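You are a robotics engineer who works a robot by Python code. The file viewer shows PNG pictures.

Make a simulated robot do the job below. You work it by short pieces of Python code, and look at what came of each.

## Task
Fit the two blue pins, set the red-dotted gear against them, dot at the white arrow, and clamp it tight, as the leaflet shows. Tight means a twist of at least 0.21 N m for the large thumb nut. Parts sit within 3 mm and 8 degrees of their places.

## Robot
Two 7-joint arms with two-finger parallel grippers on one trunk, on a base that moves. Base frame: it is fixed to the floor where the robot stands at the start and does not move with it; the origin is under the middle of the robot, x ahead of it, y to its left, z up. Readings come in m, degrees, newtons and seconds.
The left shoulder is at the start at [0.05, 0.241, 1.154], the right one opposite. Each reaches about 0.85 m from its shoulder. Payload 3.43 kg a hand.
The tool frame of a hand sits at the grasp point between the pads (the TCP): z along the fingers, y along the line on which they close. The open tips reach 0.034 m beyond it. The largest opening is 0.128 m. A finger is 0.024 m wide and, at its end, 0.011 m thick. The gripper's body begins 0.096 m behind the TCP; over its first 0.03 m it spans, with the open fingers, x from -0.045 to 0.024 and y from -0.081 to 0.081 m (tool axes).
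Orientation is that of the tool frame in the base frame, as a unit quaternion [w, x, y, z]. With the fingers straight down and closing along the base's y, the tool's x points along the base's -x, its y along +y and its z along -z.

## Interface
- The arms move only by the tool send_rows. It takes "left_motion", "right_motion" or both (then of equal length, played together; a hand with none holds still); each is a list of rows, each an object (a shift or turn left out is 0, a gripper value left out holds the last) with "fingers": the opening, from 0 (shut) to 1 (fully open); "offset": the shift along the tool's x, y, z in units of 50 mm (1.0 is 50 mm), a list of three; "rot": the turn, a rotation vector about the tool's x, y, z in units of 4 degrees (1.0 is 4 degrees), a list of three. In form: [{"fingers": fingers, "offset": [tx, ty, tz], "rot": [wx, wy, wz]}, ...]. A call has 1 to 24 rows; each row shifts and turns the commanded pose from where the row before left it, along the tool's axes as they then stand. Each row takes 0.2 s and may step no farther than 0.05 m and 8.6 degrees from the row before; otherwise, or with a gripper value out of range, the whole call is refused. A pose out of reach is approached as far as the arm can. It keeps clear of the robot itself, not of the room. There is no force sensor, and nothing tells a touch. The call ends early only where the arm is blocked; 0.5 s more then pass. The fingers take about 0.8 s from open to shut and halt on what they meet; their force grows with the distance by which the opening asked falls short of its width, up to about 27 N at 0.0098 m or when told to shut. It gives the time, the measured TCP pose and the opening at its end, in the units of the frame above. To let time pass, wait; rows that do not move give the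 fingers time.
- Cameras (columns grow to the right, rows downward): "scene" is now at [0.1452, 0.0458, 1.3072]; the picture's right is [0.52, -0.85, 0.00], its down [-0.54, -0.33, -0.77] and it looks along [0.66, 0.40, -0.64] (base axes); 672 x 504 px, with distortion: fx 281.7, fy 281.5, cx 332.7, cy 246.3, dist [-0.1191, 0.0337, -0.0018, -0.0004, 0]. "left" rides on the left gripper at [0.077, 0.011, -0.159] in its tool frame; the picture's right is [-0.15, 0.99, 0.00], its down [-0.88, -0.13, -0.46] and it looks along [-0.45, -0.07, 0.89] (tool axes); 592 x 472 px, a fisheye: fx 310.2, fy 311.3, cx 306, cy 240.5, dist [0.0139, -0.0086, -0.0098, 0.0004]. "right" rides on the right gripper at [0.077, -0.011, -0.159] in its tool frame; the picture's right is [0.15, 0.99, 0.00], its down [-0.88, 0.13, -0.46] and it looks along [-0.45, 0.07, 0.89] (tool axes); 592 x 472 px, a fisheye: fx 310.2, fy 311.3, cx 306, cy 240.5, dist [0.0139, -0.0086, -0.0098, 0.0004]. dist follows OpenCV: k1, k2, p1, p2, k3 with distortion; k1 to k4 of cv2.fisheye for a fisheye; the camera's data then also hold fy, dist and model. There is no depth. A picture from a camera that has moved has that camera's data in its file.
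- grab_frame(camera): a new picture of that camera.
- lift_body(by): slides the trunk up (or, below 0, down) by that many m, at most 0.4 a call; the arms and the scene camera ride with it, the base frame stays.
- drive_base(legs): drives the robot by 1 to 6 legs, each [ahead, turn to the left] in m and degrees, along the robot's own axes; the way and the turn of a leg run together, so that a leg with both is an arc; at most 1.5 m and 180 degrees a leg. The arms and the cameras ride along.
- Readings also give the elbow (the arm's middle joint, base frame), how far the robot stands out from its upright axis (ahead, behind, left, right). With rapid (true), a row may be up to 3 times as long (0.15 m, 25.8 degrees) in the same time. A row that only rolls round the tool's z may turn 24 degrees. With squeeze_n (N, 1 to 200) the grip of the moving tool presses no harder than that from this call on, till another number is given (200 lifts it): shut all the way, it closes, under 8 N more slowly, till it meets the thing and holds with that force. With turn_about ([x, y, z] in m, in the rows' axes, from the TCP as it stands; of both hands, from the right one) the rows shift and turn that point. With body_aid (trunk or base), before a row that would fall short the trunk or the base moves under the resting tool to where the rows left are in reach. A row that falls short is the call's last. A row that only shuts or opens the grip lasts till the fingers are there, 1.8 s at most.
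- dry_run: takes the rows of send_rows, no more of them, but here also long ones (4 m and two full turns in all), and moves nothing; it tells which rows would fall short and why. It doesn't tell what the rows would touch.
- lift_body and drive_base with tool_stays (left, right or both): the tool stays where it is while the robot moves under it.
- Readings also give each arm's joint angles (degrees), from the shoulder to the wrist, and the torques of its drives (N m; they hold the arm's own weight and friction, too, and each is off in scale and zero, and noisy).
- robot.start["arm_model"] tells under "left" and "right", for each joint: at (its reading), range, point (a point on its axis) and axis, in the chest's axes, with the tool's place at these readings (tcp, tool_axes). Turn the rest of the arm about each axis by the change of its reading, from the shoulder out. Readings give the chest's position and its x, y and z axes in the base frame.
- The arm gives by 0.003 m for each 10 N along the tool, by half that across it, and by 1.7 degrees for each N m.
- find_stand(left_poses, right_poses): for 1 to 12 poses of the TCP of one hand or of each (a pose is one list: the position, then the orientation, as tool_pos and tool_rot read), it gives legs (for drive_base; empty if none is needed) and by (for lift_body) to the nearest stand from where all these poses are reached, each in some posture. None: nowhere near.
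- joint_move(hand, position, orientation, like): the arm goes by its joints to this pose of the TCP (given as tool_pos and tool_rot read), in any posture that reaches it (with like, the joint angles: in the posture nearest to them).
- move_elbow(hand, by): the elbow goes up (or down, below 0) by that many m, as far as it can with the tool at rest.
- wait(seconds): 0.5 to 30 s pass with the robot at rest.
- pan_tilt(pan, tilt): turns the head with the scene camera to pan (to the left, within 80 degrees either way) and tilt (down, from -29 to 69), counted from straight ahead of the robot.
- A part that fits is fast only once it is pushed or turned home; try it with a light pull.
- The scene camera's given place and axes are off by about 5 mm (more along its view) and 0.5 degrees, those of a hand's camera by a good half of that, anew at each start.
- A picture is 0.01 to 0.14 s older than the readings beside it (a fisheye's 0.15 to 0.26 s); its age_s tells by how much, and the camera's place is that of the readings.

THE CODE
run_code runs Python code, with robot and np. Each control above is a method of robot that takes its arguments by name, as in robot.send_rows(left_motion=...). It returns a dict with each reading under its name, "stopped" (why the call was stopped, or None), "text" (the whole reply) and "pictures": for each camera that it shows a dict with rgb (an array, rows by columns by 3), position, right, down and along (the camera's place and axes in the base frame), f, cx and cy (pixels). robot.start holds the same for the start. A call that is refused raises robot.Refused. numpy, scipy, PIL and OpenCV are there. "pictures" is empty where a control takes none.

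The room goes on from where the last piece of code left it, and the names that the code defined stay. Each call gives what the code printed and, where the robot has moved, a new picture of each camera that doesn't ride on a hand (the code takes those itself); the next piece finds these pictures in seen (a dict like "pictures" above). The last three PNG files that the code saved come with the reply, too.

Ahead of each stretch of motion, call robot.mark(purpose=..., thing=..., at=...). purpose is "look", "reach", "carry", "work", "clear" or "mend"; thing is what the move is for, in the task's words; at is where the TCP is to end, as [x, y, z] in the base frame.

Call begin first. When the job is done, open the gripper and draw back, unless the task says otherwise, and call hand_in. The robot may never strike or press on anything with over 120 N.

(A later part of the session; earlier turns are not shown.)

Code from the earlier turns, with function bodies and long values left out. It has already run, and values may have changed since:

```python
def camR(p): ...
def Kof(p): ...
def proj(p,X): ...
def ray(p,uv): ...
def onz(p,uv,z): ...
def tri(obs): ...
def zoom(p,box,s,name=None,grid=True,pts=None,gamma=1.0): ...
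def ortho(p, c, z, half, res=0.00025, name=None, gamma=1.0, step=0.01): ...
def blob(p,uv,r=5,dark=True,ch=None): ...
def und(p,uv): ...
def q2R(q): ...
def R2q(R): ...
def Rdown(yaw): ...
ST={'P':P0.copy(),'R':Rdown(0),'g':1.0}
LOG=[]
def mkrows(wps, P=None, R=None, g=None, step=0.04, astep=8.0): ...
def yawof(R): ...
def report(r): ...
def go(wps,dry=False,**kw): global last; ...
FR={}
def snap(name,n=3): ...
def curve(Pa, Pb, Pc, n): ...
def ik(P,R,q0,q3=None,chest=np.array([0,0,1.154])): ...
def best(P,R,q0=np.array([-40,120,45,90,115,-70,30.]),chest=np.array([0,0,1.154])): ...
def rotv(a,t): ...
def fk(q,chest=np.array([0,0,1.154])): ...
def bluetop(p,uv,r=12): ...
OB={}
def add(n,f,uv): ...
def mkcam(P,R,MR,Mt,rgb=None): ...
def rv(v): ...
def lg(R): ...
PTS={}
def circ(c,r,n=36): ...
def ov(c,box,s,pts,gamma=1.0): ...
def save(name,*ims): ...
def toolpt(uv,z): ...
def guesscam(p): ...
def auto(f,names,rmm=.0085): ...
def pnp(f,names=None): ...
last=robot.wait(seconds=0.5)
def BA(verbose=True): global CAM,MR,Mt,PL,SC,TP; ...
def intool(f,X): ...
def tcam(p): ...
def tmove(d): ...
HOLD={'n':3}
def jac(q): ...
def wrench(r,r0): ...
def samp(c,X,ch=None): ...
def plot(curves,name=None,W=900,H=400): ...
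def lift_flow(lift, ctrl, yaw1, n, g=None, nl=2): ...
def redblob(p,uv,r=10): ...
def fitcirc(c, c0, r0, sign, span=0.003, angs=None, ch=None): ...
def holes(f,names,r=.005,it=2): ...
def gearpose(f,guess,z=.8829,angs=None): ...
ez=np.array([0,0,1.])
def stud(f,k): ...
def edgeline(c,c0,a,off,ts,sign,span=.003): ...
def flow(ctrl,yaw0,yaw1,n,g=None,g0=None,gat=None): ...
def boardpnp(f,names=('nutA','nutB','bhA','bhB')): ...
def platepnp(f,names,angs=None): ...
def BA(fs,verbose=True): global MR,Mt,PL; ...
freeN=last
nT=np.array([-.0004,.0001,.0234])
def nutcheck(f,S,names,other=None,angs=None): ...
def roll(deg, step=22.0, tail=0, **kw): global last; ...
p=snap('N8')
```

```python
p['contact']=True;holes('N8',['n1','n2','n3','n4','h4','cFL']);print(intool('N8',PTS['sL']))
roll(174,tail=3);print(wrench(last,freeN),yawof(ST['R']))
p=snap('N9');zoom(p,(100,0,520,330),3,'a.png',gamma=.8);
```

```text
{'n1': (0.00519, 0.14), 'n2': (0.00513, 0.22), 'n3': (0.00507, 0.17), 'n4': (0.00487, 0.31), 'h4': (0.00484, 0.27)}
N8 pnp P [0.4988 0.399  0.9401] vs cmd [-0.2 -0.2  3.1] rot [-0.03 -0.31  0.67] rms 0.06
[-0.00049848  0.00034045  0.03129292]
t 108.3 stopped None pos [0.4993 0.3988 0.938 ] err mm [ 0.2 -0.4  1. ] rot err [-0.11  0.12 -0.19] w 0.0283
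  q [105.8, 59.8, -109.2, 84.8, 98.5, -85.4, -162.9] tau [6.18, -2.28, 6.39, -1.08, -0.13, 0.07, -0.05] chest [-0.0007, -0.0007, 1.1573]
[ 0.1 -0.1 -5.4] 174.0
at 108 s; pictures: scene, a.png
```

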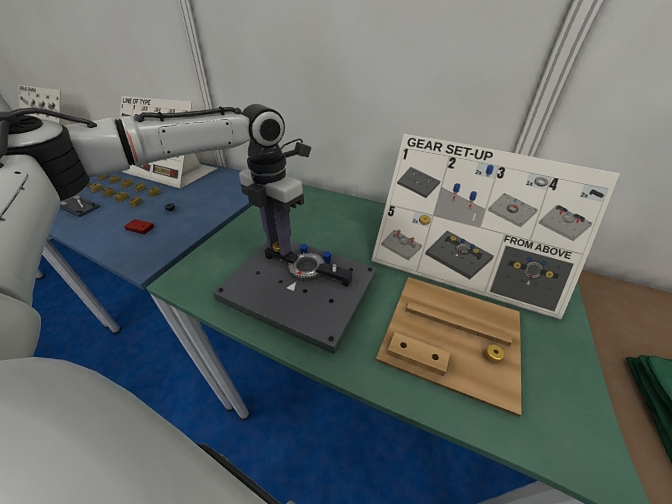

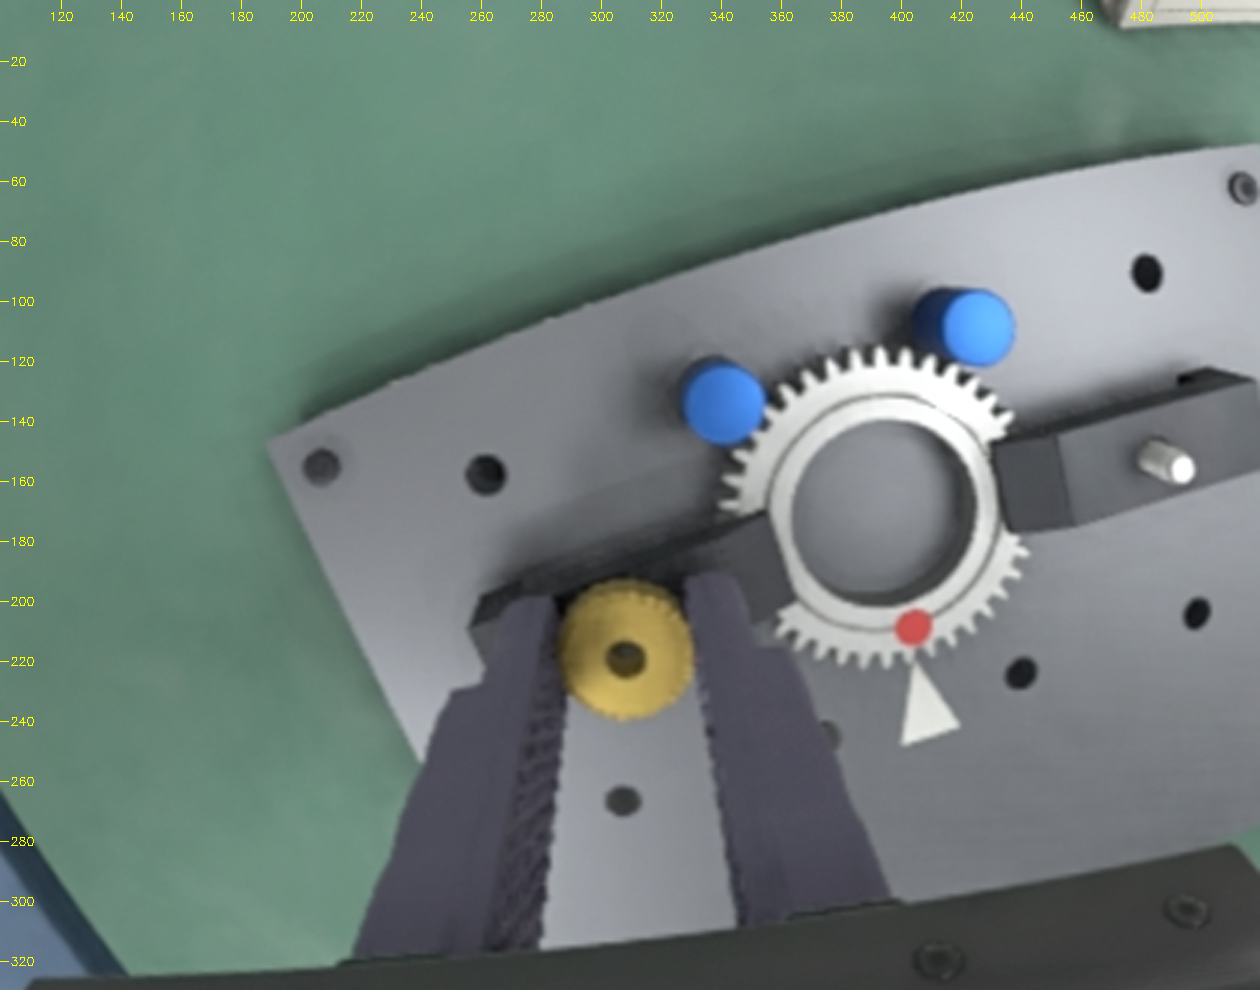

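```python
p['contact']=True;platepnp('N9',['n1','n3','n4','h1','h4','cFL']);print(intool('N9',PTS['sL']),fitcirc(tcam(p),nT,.0044,1,.002))
save('a.png',*[ov(tcam(FR[f]),(275,185,340,250),7,[circ(nT,.0044,16),circ(nT,.015,32)]) for f in('N7','N8','N9')])
```

```text
{'n1': (0.00513, 0.23), 'n3': (0.00488, 0.18), 'n4': (0.00501, 0.16), 'h1': (0.00508, 0.17), 'h4': (0.00505, 0.18)}
N9 pnp P [0.4993 0.399  0.939 ] vs cmd [ 0.2 -0.2  2. ] rot [-0.09 -0.04 -0.15] rms 0.10
N9 pnp P [0.4994 0.3989 0.9391] vs cmd [ 0.3 -0.3  2.1] rot [-0.01  0.01 -0.15] rms 0.11
[ 0.00014534 -0.00037249  0.03026979] (array([-4.80e-04,  1.00e-05,  2.34e-02]), np.float64(0.00437), np.float64(0.13))
at 108 s; pictures: a.png
```

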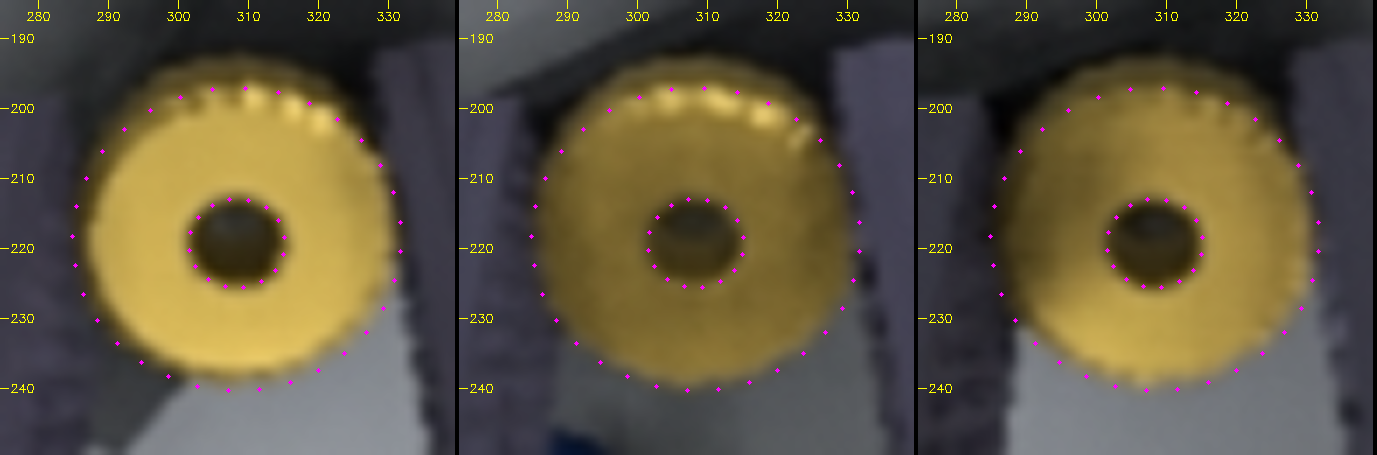

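```python
def regrip(back,dz=0.0,dxy=(0,0),g=.30):
    global last
    n=int(np.ceil(back/23.5)); 
    rows=[{'fingers':g}]+[{'rot':[0,0,-back/n/4]}]*n
    R=ST['R']@rotv([0,0,1],np.radians(-back))
    d=np.array([dxy[0],dxy[1],-dz])
    rows+=[{'offset':[float(x) for x in R.T@d/.05]}]+[{'fingers':0.0}]
    r=robot.send_rows(left_motion=rows); ST.update(R=R,P=ST['P']+d,g=0.); last=r; LOG.append((r,ST['P'].copy(),R.copy())); report(r); return r
def feedroll(deg,dz,tail=2,step=23.5):
    global last
    n=int(np.ceil(deg/step)); a={'rot':[0,0,deg/n/4]}
    rows=([{'offset':[0,0,dz/.05]}] if dz else [])+[a]*n+[{'offset':[0,0,0]}]*tail
    r=robot.send_rows(left_motion=rows); ST.update(R=ST['R']@rotv([0,0,1],np.radians(deg)),P=ST['P']-dz*ez); last=r; LOG.append((r,ST['P'].copy(),ST['R'].copy())); report(r); return r
def nutz(f,S,names):
    # nut top's place from the stud axis and the hole's ray
    p=snap(f);p['contact']=True
    import io,contextlib
    with contextlib.redirect_stdout(io.StringIO()): platepnp(f,names)
    P,R=TP[f];c=CAM[f];e=proj(c,np.array([PTS[n] for n in OB if f in OB[n]]))-np.array([OB[n][f] for n in OB if f in OB[n]])
    cc,r_,_=fitcirc(tcam(p),[0,0,.0234],.0044,1,.003); uv=proj(tcam(p),cc); v=ray(c,uv)
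    t=np.dot((PTS[S]-c['position'])[:2],v[:2])/np.dot(v[:2],v[:2]); X=c['position']+t*v
    print(f,'tool',P.round(4),'rms %.2f'%np.sqrt((e**2).mean()),'stud in tool',(intool(f,PTS[S])*1000).round(1),'hole',(cc*1000).round(1),'nut top by ray',X[2].round(4))
    return p
regrip(328,dz=-.001)
feedroll(328,.0012,tail=3);print(wrench(last,freeN))
p=nutz('N10','sL',['n1','n3','n4','h1','h4','cFL'])
save('a.png',*[ov(tcam(FR[f]),(275,185,340,250),8,[circ(nT,.0044,16),circ(nT,.015,32)],.7) for f in('N9','N10')])
```

```text
t 112.7 stopped None pos [0.4988 0.3983 0.9378] err mm [-0.3 -0.9 -0.2] rot err [ 0.18 -0.18  0.19] w 0.0286
  q [116.3, 57.3, -124.6, 85.4, 104.8, -79.5, 164.7] tau [7.2, -4.28, 7.63, -2.14, -0.01, 0.07, -0.1] chest [-0.0001, 0.0004, 1.1517]
t 117.0 stopped None pos [0.4988 0.3981 0.9363] err mm [-0.3 -1.1 -0.5] rot err [-0.11  0.12  0.16] w 0.0286
  q [105.6, 60.0, -109.2, 85.2, 98.3, -85.2, -162.4] tau [9.25, -1.46, 9.74, -1.89, -0.41, -0.49, -0.04] chest [0.0017, 0.0003, 1.1567]
[-1.6  1.9  6.1]
N10 tool [0.4988 0.3988 0.9367] rms 0.09 stud in tool [ 0.7 -0.5 27.8] hole [-0.5 -0.1 23.4] nut top by ray 0.9158
at 117 s; pictures: scene, a.png
```

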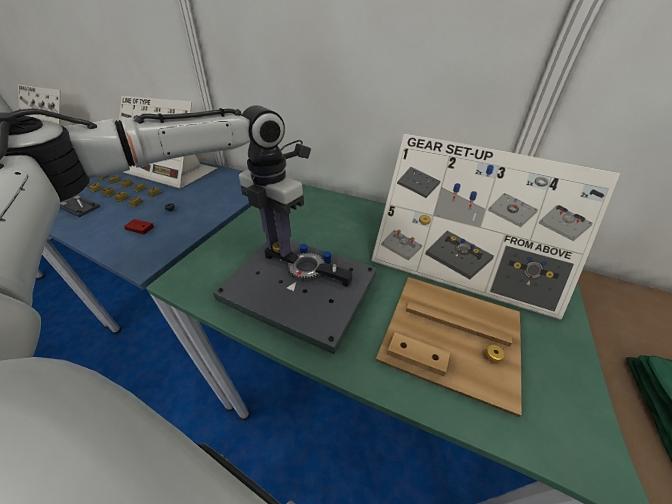

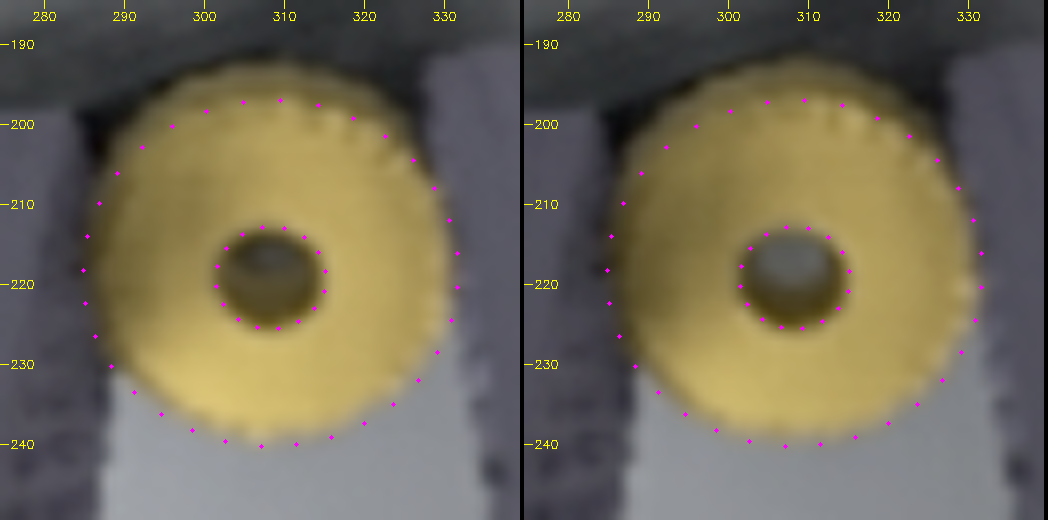

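```python
regrip(328,dz=.0003,dxy=(.0005,.0005)); q7free=last['left_joint torques'][6]
feedroll(235,.002,tail=2);print(wrench(last,freeN),yawof(ST['R']))
p=snap('N11');zoom(p,(150,50,470,330),4,'a.png',gamma=.8);
```

```text
t 121.6 stopped None pos [0.4993 0.3998 0.9363] err mm [-0.3  0.1 -0.2] rot err [-0.07  0.15  0.3 ] w 0.0285
  q [116.2, 57.5, -124.5, 85.2, 105.0, -79.6, 164.4] tau [8.3, -3.75, 8.68, -2.16, -0.6, 0.3, -0.01] chest [0.0007, -0.0001, 1.1521]
t 124.5 stopped None pos [0.499  0.399  0.9358] err mm [-0.6 -0.7  1.3] rot err [-0.4   0.25 -0.24] w 0.0284
  q [108.4, 59.3, -113.2, 84.7, 100.5, -83.7, -70.3] tau [7.77, -1.22, 7.66, -2.98, -1.26, -0.06, -0.06] chest [-0.0005, -0.0011, 1.1528]
[ 1.5  4.6 -0.4] -92.99999999999997
at 124 s; pictures: scene, a.png
```

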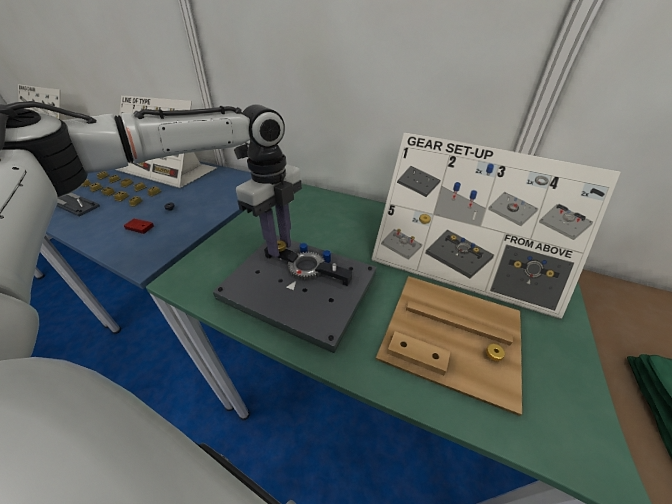

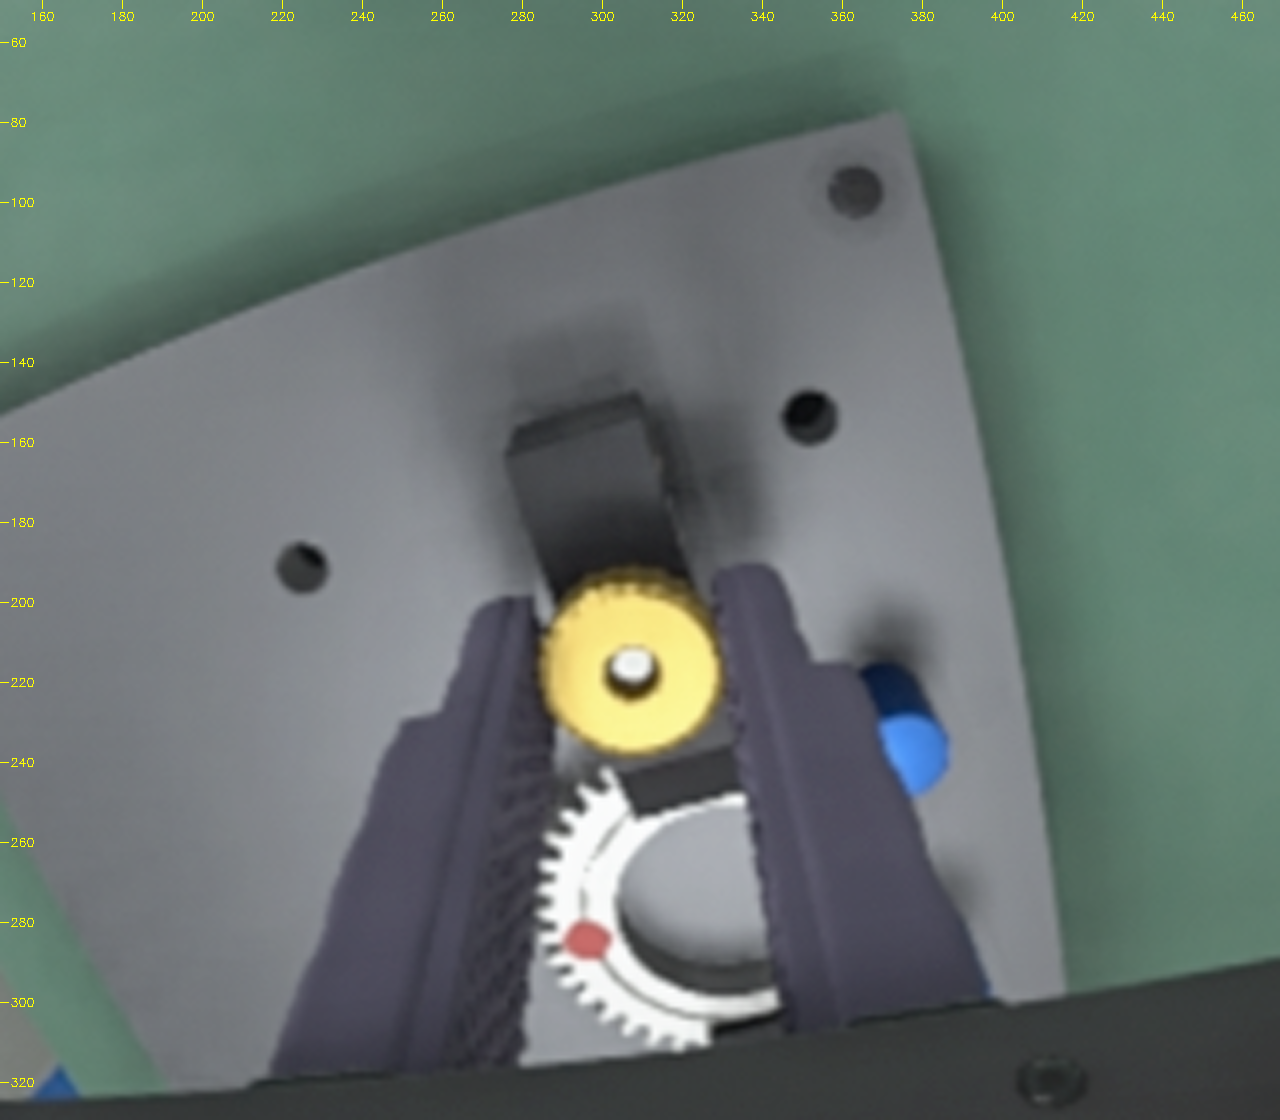

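```python
print('free tau7',np.mean([l[0]['left_joint torques'][6] for l in LOG[:40]]),np.std([l[0]['left_joint torques'][6] for l in LOG[:40]]))
for k in range(2):
    r=feedroll(46.5,0,tail=1)
    if abs(r['left_joint torques'][6]+.03)>.15: break
p=snap('N12');zoom(p,(150,50,470,330),4,'a.png',gamma=.8);print(yawof(ST['R']))
```

```text
free tau7 -0.0325 0.03022829800038368
t 125.2 stopped None pos [0.4989 0.398  0.9351] err mm [-0.7 -1.7  0.6] rot err [-0.12  0.32 -0.  ] w 0.0284
  q [107.2, 59.6, -111.3, 84.9, 99.5, -84.7, -116.2] tau [7.39, -1.35, 8.09, -2.34, -1.1, 0.34, -0.1] chest [0.0005, -0.0012, 1.1517]
t 126.1 stopped None pos [0.4984 0.3983 0.9362] err mm [-1.2 -1.4  1.7] rot err [-0.1   0.23 -0.07] w 0.0284
  q [105.5, 60.0, -109.5, 85.2, 98.3, -84.9, -162.6] tau [8.52, -1.91, 9.12, -2.13, -0.81, 0.46, -0.04] chest [-0.0002, 0.0001, 1.1568]
174.00000000000003
at 126 s; pictures: scene, a.png
```

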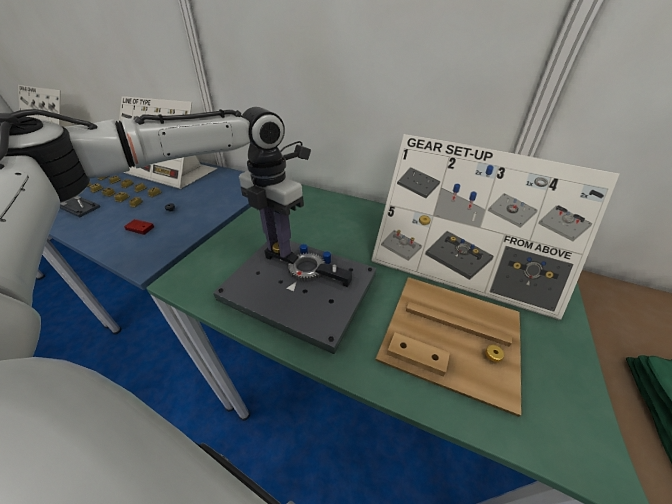

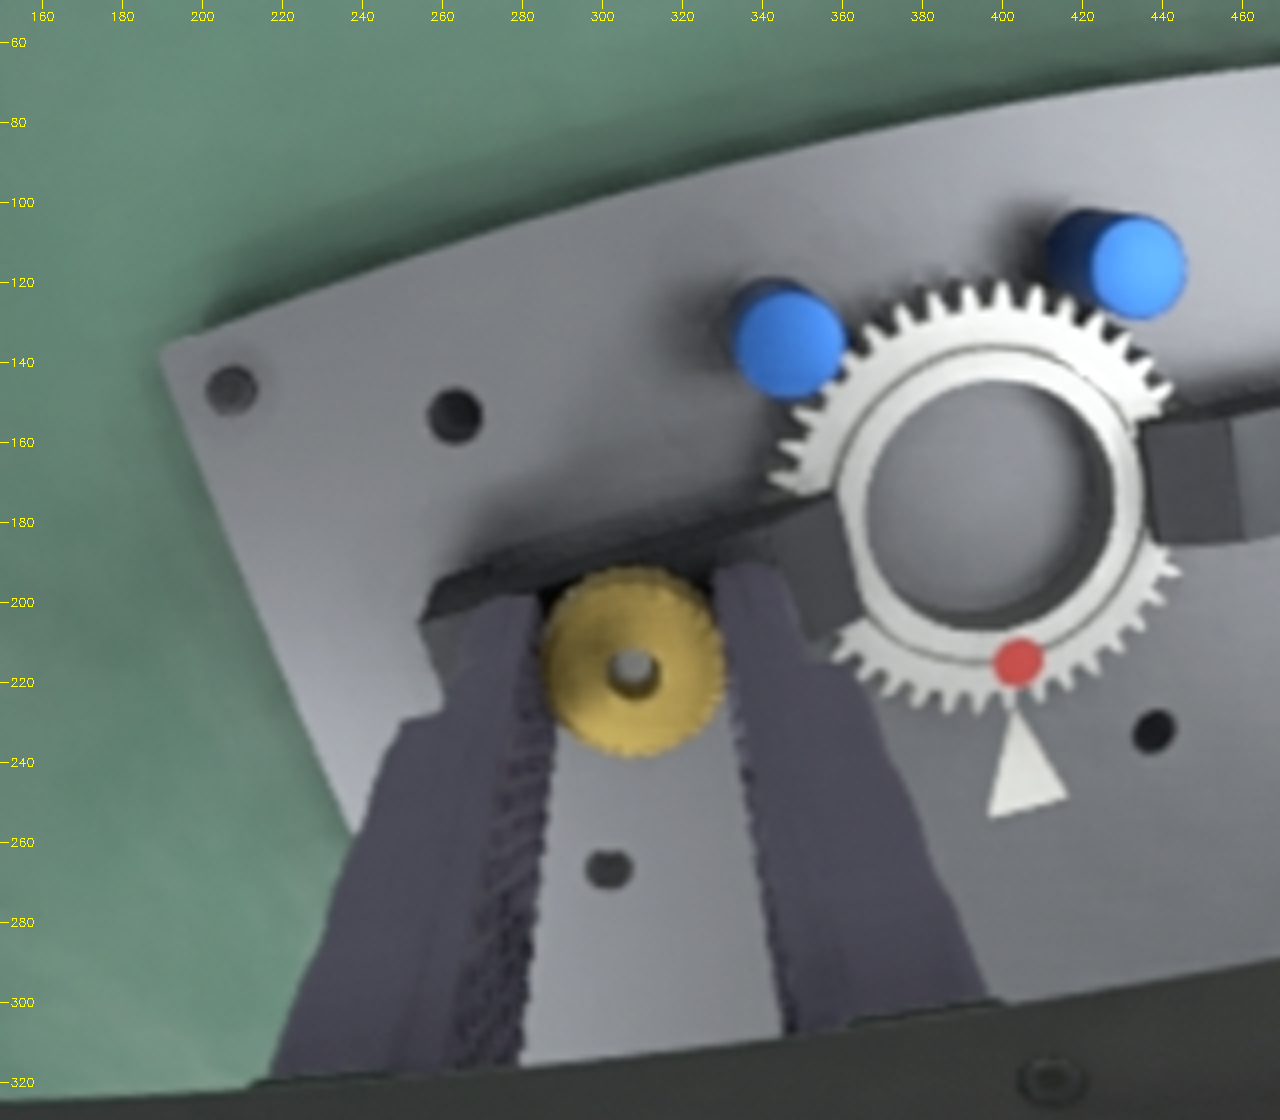

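```python
def depth(f,z=.0240):
    tc=tcam(FR[f]);cc,r_,_=fitcirc(tc,[0,0,z],.0044,1,.002,angs=np.arange(70,290,8))
    co,ro,_=fitcirc(tc,cc,.0146,-1,.002,angs=np.arange(130,230,5))
    s,rs,e=fitcirc(tc,cc+[.001,0,0],.003,-1,.0012,angs=np.arange(70,290,8))
    far=(s[0]-rs)-(cc[0]-r_)
    print(f,cc,r_,s,rs,e,'far gap mm',round(far*1000,2),'depth mm',round((far-.0014)/.44*1000,2))
for f in('N9','N10','N11','N12'): depth(f)
save('a.png',*[zoom(FR[f],(283,190,333,243),7,gamma=.7) for f in('N9','N10','N11','N12')])
Sn=robot.grab_frame(camera='scene')['pictures']['scene'];zoom(Sn,(255,230,315,275),16,'b.png',gamma=.7);
```

```text
N9 [-9.7e-04  6.0e-05  2.4e-02] 0.00428 [-2.2e-04  1.0e-05  2.4e-02] 0.0027 0.17 far gap mm 2.33 depth mm 2.11
N10 [-8.2e-04 -9.0e-05  2.4e-02] 0.00444 [0.00146 0.00022 0.024  ] 0.0027 0.14 far gap mm 4.02 depth mm 5.95
N11 [ 0.00044 -0.00034  0.024  ] 0.00477 [ 2.31e-03 -1.00e-05  2.40e-02] 0.00301 0.12 far gap mm 3.63 depth mm 5.07
N12 [ 0.0e+00 -5.0e-05  2.4e-02] 0.00442 [0.00153 0.00018 0.024  ] 0.00262 0.07 far gap mm 3.33 depth mm 4.39
at 126 s; pictures: a.png, b.png
```

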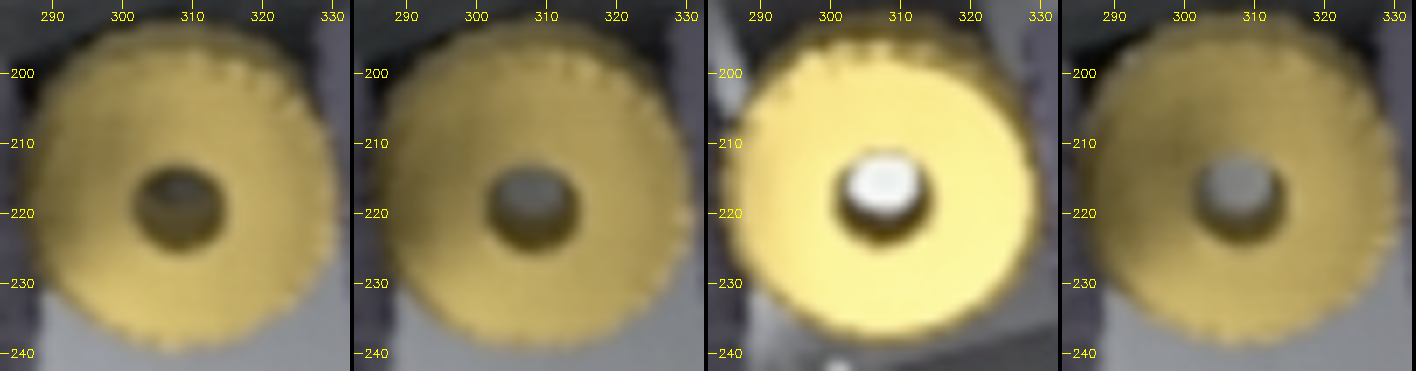

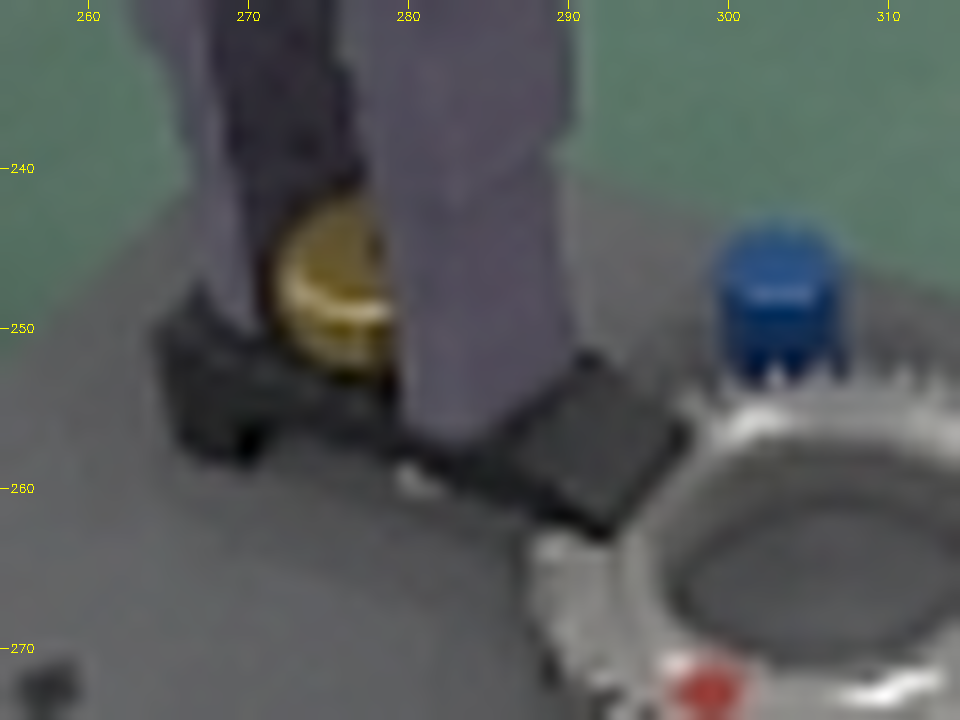

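```python
regrip(328,dz=-.0003,dxy=(-.0004,-.0006))
feedroll(328,.001,tail=2);print(wrench(last,freeN),yawof(ST['R']))
p=snap('N13');depth('N13')
save('a.png',*[zoom(FR[f],(283,190,333,243),7,gamma=.7) for f in('N10','N12','N13')])
```

```text
t 130.7 stopped None pos [0.4999 0.4001 0.9355] err mm [0.7 1.  0.7] rot err [-0.07  0.15  0.19] w 0.0287
  q [115.8, 57.5, -124.3, 85.1, 104.9, -79.4, 164.4] tau [7.68, -3.64, 7.81, -2.39, -0.39, 0.11, -0.08] chest [0.0003, -0.0018, 1.1508]
t 134.3 stopped None pos [0.4978 0.3987 0.9331] err mm [-1.4 -0.4 -0.7] rot err [0.01 0.23 0.04] w 0.0284
  q [105.4, 59.9, -109.3, 85.1, 98.3, -85.0, -162.4] tau [7.98, -2.77, 8.27, -1.75, -0.7, 0.21, -0.06] chest [0.0008, -0.0002, 1.1542]
[ 1.6  1.6 -0.3] 174.00000000000003
N13 [-7.3e-04 -9.0e-05  2.4e-02] 0.00444 [ 0.00039 -0.       0.024  ] 0.00271 0.13 far gap mm 2.85 depth mm 3.3
at 134 s; pictures: scene, a.png
```

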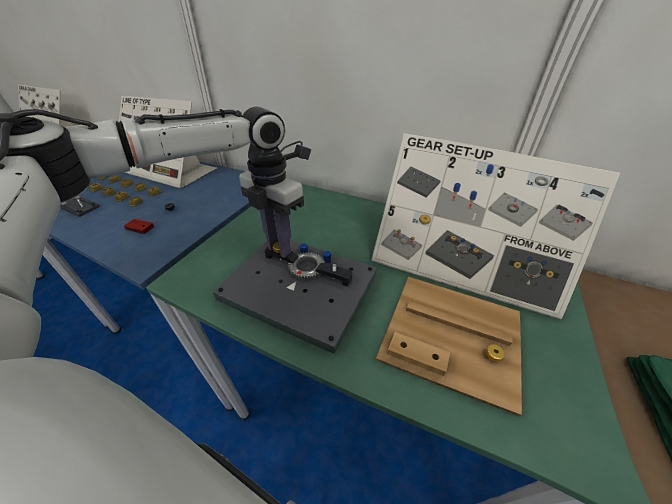

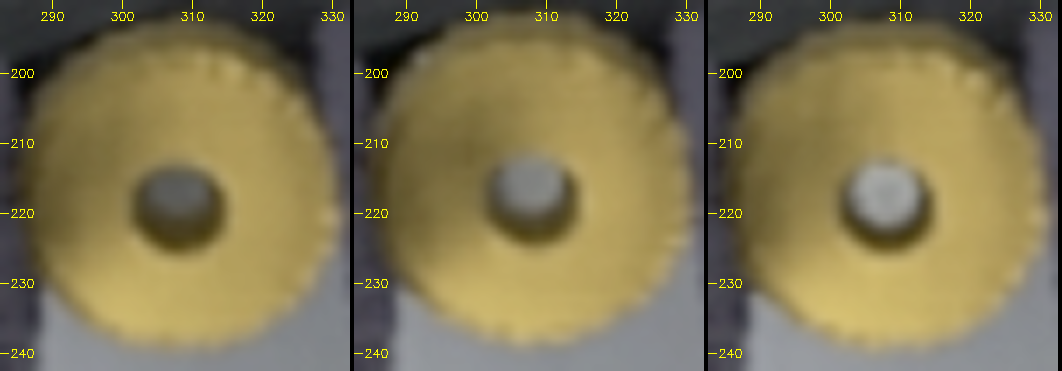

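```python
regrip(328,dz=-.0003)
r=feedroll(211,.0008,tail=0)
if abs(r['left_joint torques'][6]+.03)<.13: r=feedroll(117,0,tail=2)
print(wrench(last,freeN),yawof(ST['R']))
p=snap('N14');depth('N14')
save('a.png',*[zoom(FR[f],(283,190,333,243),7,gamma=.7) for f in('N12','N13','N14')])
```

```text
t 139.3 stopped None pos [0.4988 0.3996 0.933 ] err mm [-0.4  0.5 -1.1] rot err [-0.   -0.36  0.3 ] w 0.0285
  q [115.6, 57.7, -124.3, 85.5, 104.5, -78.8, 164.7] tau [7.44, -4.42, 8.48, -2.69, -0.52, 0.48, -0.08] chest [0.0008, -0.0001, 1.1542]
t 141.8 stopped None pos [0.4997 0.3989 0.9352] err mm [ 0.5 -0.2  1.9] rot err [-0.09  0.06  0.6 ] w 0.0285
  q [107.4, 59.5, -112.5, 85.0, 99.5, -83.6, -45.1] tau [7.51, -3.19, 8.45, -1.96, -0.73, 0.29, -0.27] chest [-0.0015, -0.0007, 1.1559]
[ 2.   1.6 -0.3] -68.99999999999999
N14 [-0.00043 -0.00021  0.024  ] 0.00456 [2.0e-04 5.0e-05 2.4e-02] 0.00275 0.08 far gap mm 2.44 depth mm 2.36
at 142 s; pictures: scene, a.png
```

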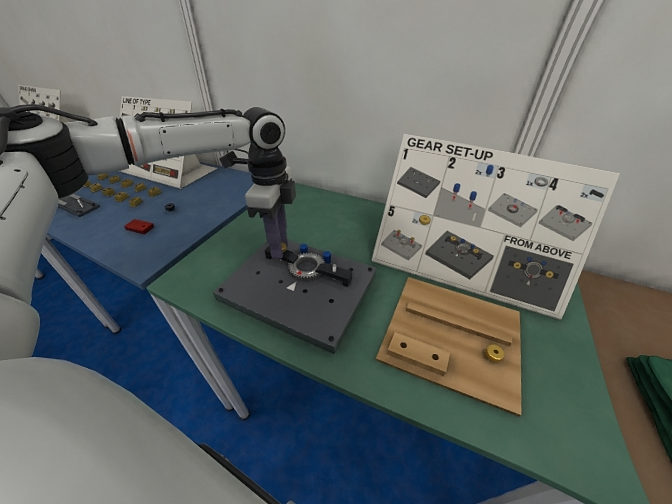

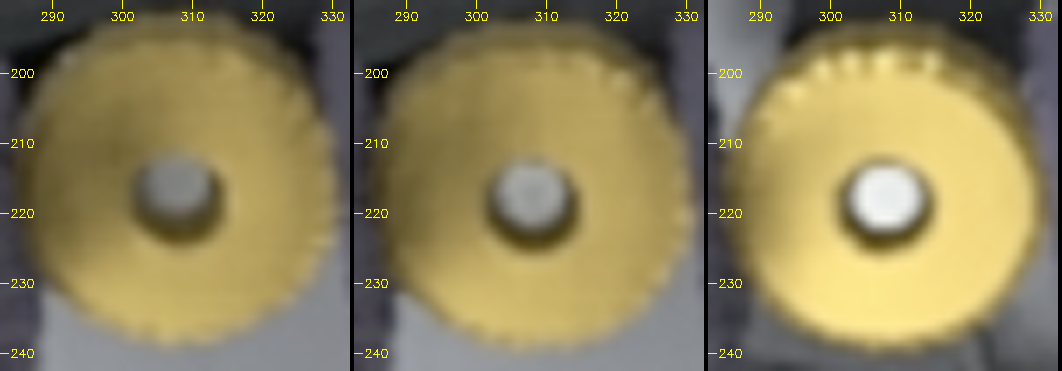

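```python
for k in range(2):
    r=feedroll(12,0,tail=0,step=6)
    if r['left_joint torques'][6]<-.40: break
last=robot.wait(seconds=.5);report(last)
p=snap('N15');depth('N15')
save('a.png',zoom(FR['N14'],(240,140,380,290),4,gamma=.7),zoom(p,(240,140,380,290),4,gamma=.7))
```

```text
t 142.6 stopped None pos [0.4998 0.3988 0.9348] err mm [ 0.6 -0.3  1.5] rot err [0.15 0.17 0.24] w 0.0291
  q [107.9, 59.2, -113.4, 84.9, 99.7, -83.2, -57.5] tau [7.58, -2.88, 8.04, -1.42, -0.51, 0.64, -0.2] chest [-0.0015, 0.0007, 1.156]
t 143.3 stopped None pos [0.4999 0.3994 0.9347] err mm [0.7 0.3 1.4] rot err [0.01 0.32 0.32] w 0.0286
  q [107.0, 59.4, -112.2, 84.6, 99.5, -83.7, -69.6] tau [7.78, -3.39, 8.74, -1.77, -0.65, 0.62, -0.18] chest [-0.0014, 0.0007, 1.156]
t 143.8 stopped None pos [0.4999 0.3994 0.9347] err mm [0.7 0.3 1.4] rot err [-0.24  0.25  0.25] w 0.0284
  q [107.0, 59.4, -112.1, 84.6, 99.5, -83.7, -69.7] tau [8.17, -3.16, 8.87, -1.72, -0.58, 0.6, -0.09] chest [-0.0014, 0.0007, 1.156]
N15 [-0.00163 -0.00025  0.024  ] 0.00458 [-9.0e-04 -5.0e-05  2.4e-02] 0.00293 0.14 far gap mm 2.38 depth mm 2.23
at 144 s; pictures: scene, a.png
```

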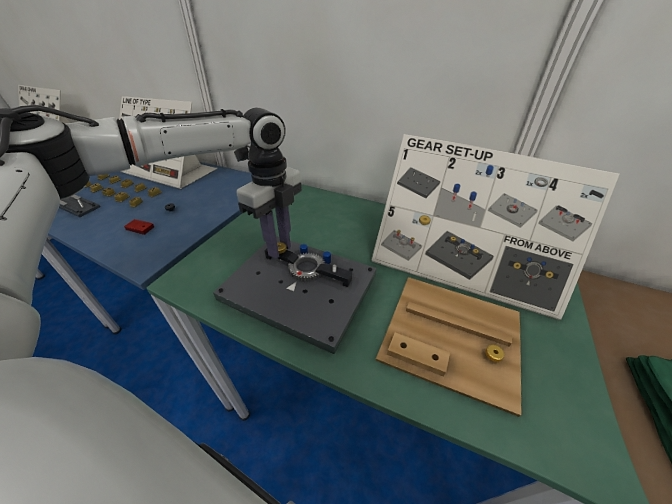

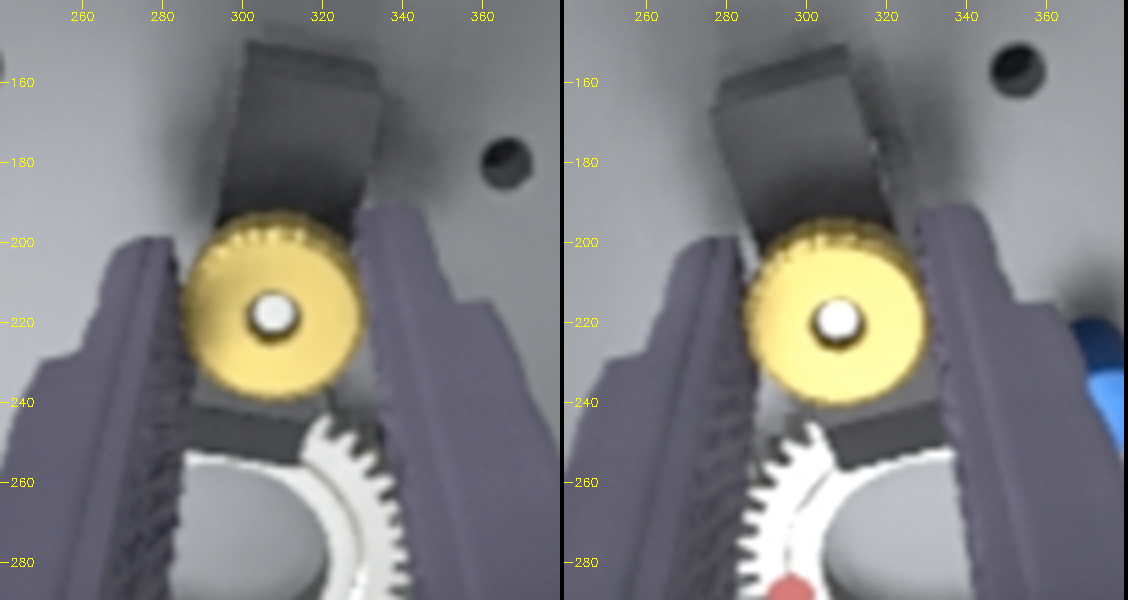

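```python
for k in range(3):
    r=feedroll(2.5,0,tail=0)
    if r['left_joint torques'][6]<-.36: break
```

```text
t 144.2 stopped None pos [0.4998 0.399  0.9348] err mm [ 0.6 -0.1  1.5] rot err [ 0.24 -0.09  0.72] w 0.0283
  q [107.0, 59.5, -112.0, 85.2, 98.9, -83.7, -71.3] tau [7.58, -3.02, 9.07, -1.08, -0.25, 0.42, -0.25] chest [-0.0012, 0.0008, 1.156]
t 144.6 stopped None pos [0.4997 0.399  0.9348] err mm [ 0.5 -0.1  1.5] rot err [0.25 0.06 1.11] w 0.0283
  q [106.9, 59.6, -111.8, 85.2, 98.9, -83.7, -73.3] tau [7.27, -2.89, 8.96, -1.16, -0.26, 0.17, -0.33] chest [-0.0011, 0.0008, 1.156]
t 145.1 stopped None pos [0.4997 0.399  0.9348] err mm [ 0.5 -0.1  1.5] rot err [0.25 0.06 1.26] w 0.0288
  q [106.7, 59.6, -111.5, 85.2, 98.8, -83.8, -75.8] tau [7.53, -2.89, 8.62, -1.34, -0.27, 0.08, -0.36] chest [-0.0011, 0.0008, 1.156]
at 145 s; pictures: scene
```

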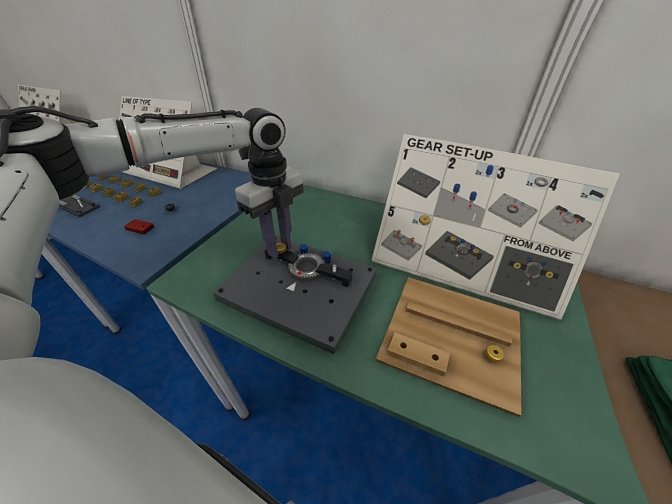

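```python
robot.mark(purpose='clear',thing='first thumb nut',at=[.499,.399,.965])
go([{'g':.35,'n':1}])
nb=PTS['nutB']; yN=20.
robot.mark(purpose='reach',thing='second thumb nut',at=[nb[0],nb[1],.895])
P=ST['P']; print(yawof(ST['R']))
w=lift_flow(.03,[[P[0],P[1],1.01],[nb[0],nb[1],1.02],[nb[0],nb[1],.927]],yN,15)+[{'p':[nb[0],nb[1],.916],'n':2},HOLD]
rows=mkrows(w)[0]; dr=robot.dry_run(left_motion=rows)['text'];print(dr)
if 'every row' in dr:
    go(w); p=snap('O1'); zoom(p,(100,0,520,330),3,'a.png')
    Sn=robot.grab_frame(camera='scene')['pictures']['scene'];zoom(Sn,(245,225,365,300),9,'b.png',gamma=.7)
```

```text
t 145.8 stopped None pos [0.4998 0.399  0.9349] err mm [ 0.6 -0.1  1.6] rot err [ 0.16 -0.01  0.2 ] w 0.0445
  q [106.6, 59.6, -111.5, 85.2, 98.7, -83.9, -76.7] tau [7.8, -2.55, 7.93, -1.07, -0.1, 0.05, -0.08] chest [-0.0011, 0.0008, 1.156]
-100.49999999999997
every row is in reach
t 150.3 stopped None pos [ 0.5046 -0.0738  0.9156] err mm [ 3.  -2.1 -0.4] rot err [0.23 0.04 0.04] w 0.0445
  q [104.6, -9.3, -115.6, 58.4, 117.7, -75.1, 80.7] tau [9.57, 1.2, 6.03, -2.53, -0.07, 0.02, -0.05] chest [-0.0013, 0.0009, 1.151]
at 150 s; pictures: scene, a.png, b.png
```

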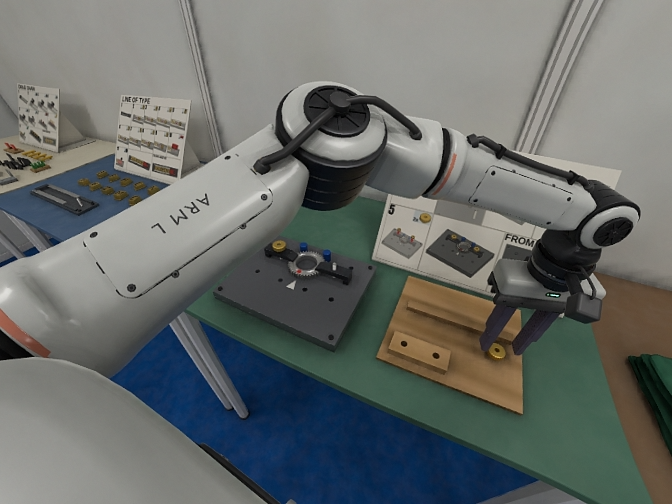

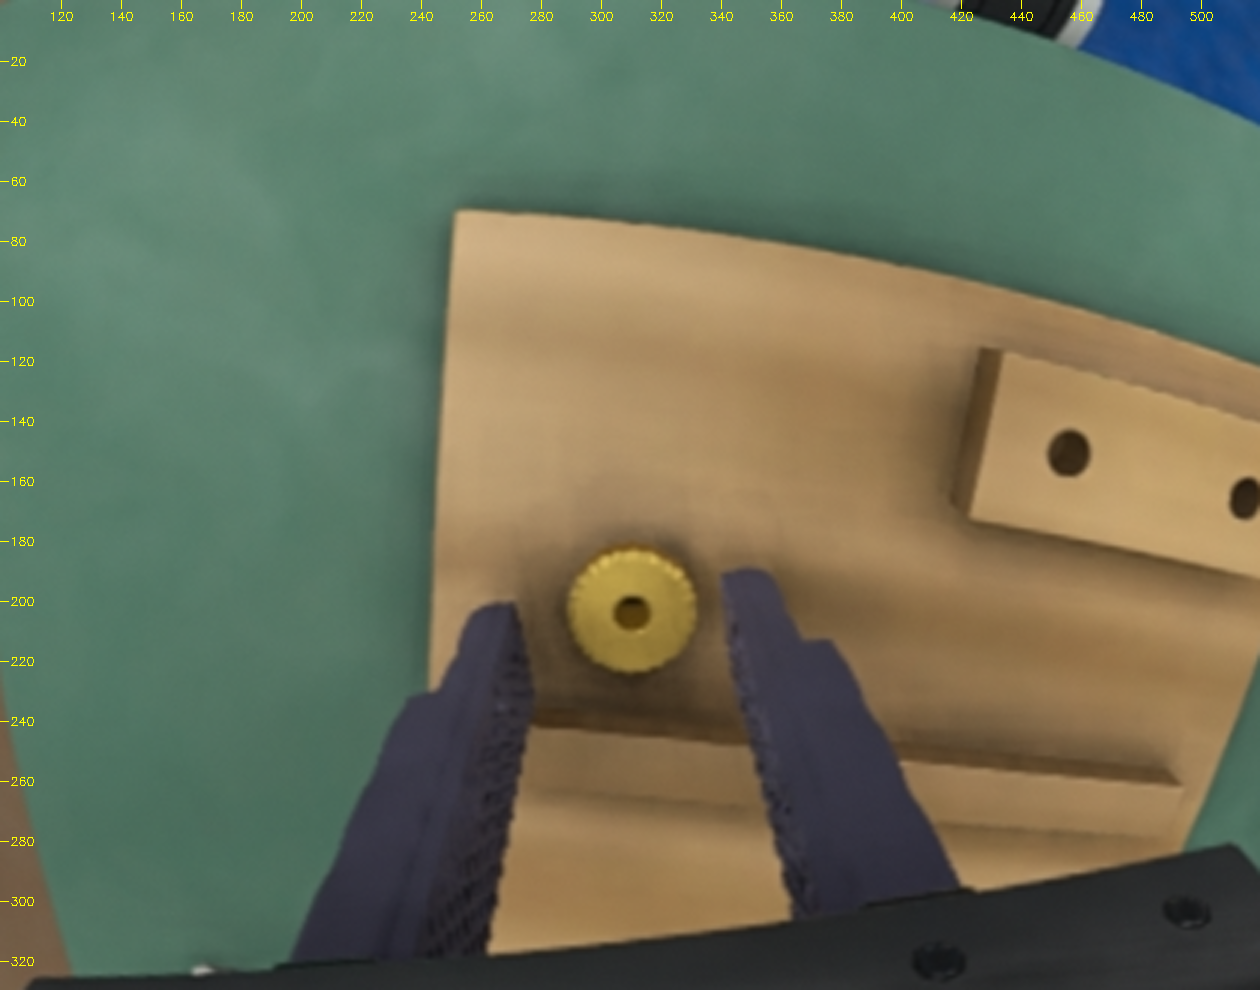

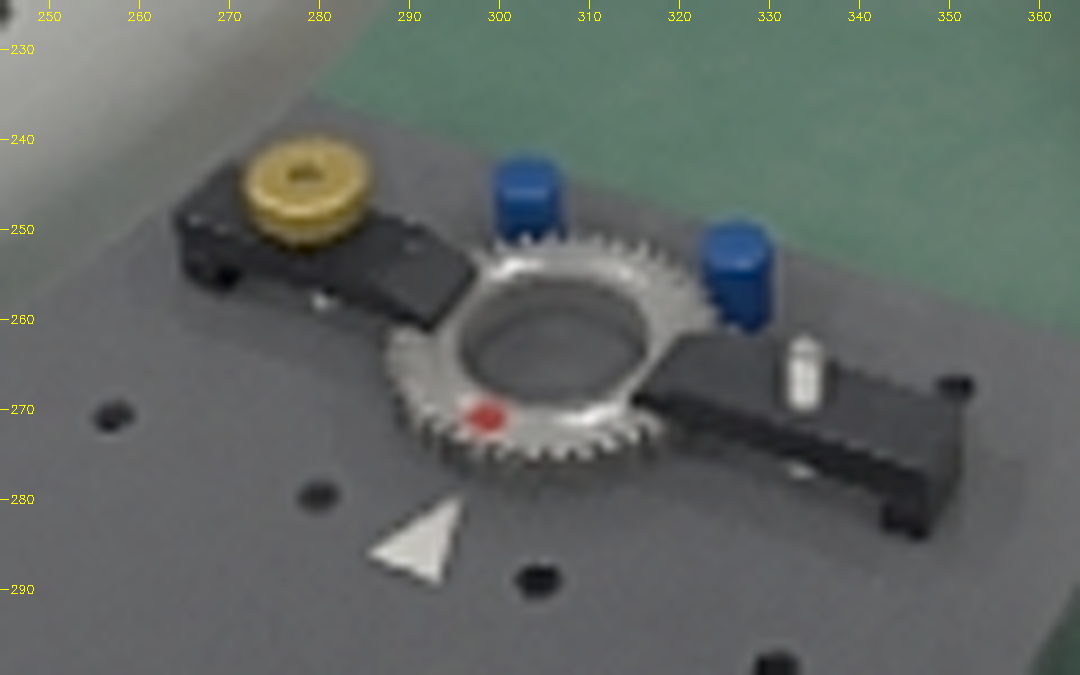

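```python
boardpnp('O1',('nutB','bhA','bhB')); d=intool('O1',PTS['nutB']);print(d)
go([{'p':tmove([d[0]*.7,d[1]*.7,.012]),'n':1},{'p':tmove([d[0]*.7,d[1]*.7,d[2]-.0235]),'n':2},HOLD])
p=snap('O2');boardpnp('O2',('nutB','bhA','bhB')); d=intool('O2',PTS['nutB']);print(d)
```

```text
O1 pnp P [ 0.5046 -0.0728  0.9144] vs cmd [ 3.  -1.1 -1.6] rot [0.2  0.14 0.02] rms 0.13
[0.00241515 0.00188645 0.04339272]
t 151.6 stopped None pos [ 0.5015 -0.0707  0.8955] err mm [ 2.   0.3 -0.6] rot err [0.23 0.04 0.04] w 0.0445
  q [102.9, -8.9, -116.4, 59.6, 116.3, -73.3, 81.6] tau [9.75, 1.72, 6.2, -2.72, -0.09, -0.01, -0.03] chest [-0.0013, 0.0009, 1.151]
O2 pnp P [ 0.5019 -0.0709  0.8959] vs cmd [ 2.4  0.1 -0.2] rot [ 0.04  0.17 -0.05] rms 0.19
[ 0.00049924 -0.00067544  0.02484869]
at 152 s; pictures: scene
```

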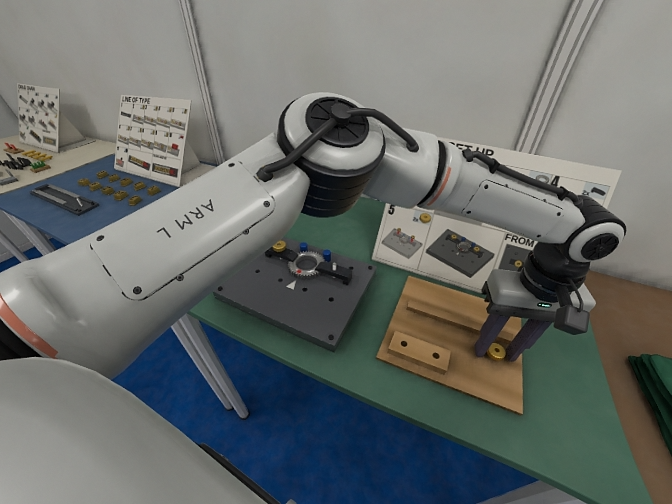

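```python
go([{'p':tmove([.0002,-.0002,.0008]),'n':1},{'g':0,'n':1},{'n':4}])
p=snap('O3');boardpnp('O3',('bhA','bhB'));c=CAM['O3']
cc,r_,e=fitcirc(c,PTS['nutB'],.0044,1,.002);print(cc,r_,e,intool('O3',cc)); nT=intool('O3',cc)
save('a.png',ov(tcam(p),(260,175,355,265),8,[circ(nT,.0044,16),circ(nT,.015,32)]))
y0R=123.
t_=PTS['sR']-Rdown(y0R)@nT;P=ST['P']
w=lift_flow(.025,[[P[0],P[1],1.02],[t_[0],t_[1],1.03],[t_[0],t_[1],.964]],y0R,13)+[{'p':[t_[0],t_[1],.953],'n':2},HOLD]
rows=mkrows(w)[0]; dr=robot.dry_run(left_motion=rows)['text'];print(dr)
print(robot.dry_run(left_motion=rows[:-3]+[{'offset':[0,0,.4]}]+[{'rot':[0,0,328/4/4]}]*4)['text'])
```

```text
t 153.3 stopped None pos [ 0.5011 -0.0712  0.896 ] err mm [1.7 0.1 0.7] rot err [0.23 0.04 0.04] w 0.0286
  q [102.7, -9.1, -116.4, 59.2, 116.2, -73.3, 81.5] tau [9.82, 1.2, 5.95, -2.61, -0.04, 0.04, -0.03] chest [-0.0013, 0.0009, 1.151]
O3 pnp P [ 0.5029 -0.0712  0.8945] vs cmd [ 3.5  0.1 -0.8] rot [ 0.09 -0.    0.25] rms 0.03
[ 0.50233 -0.07137  0.87103] 0.00434 0.14 [ 6.12794160e-04 -3.43176402e-05  2.35048472e-02]
every row is in reach
every row is in reach
at 153 s; pictures: scene, a.png
```

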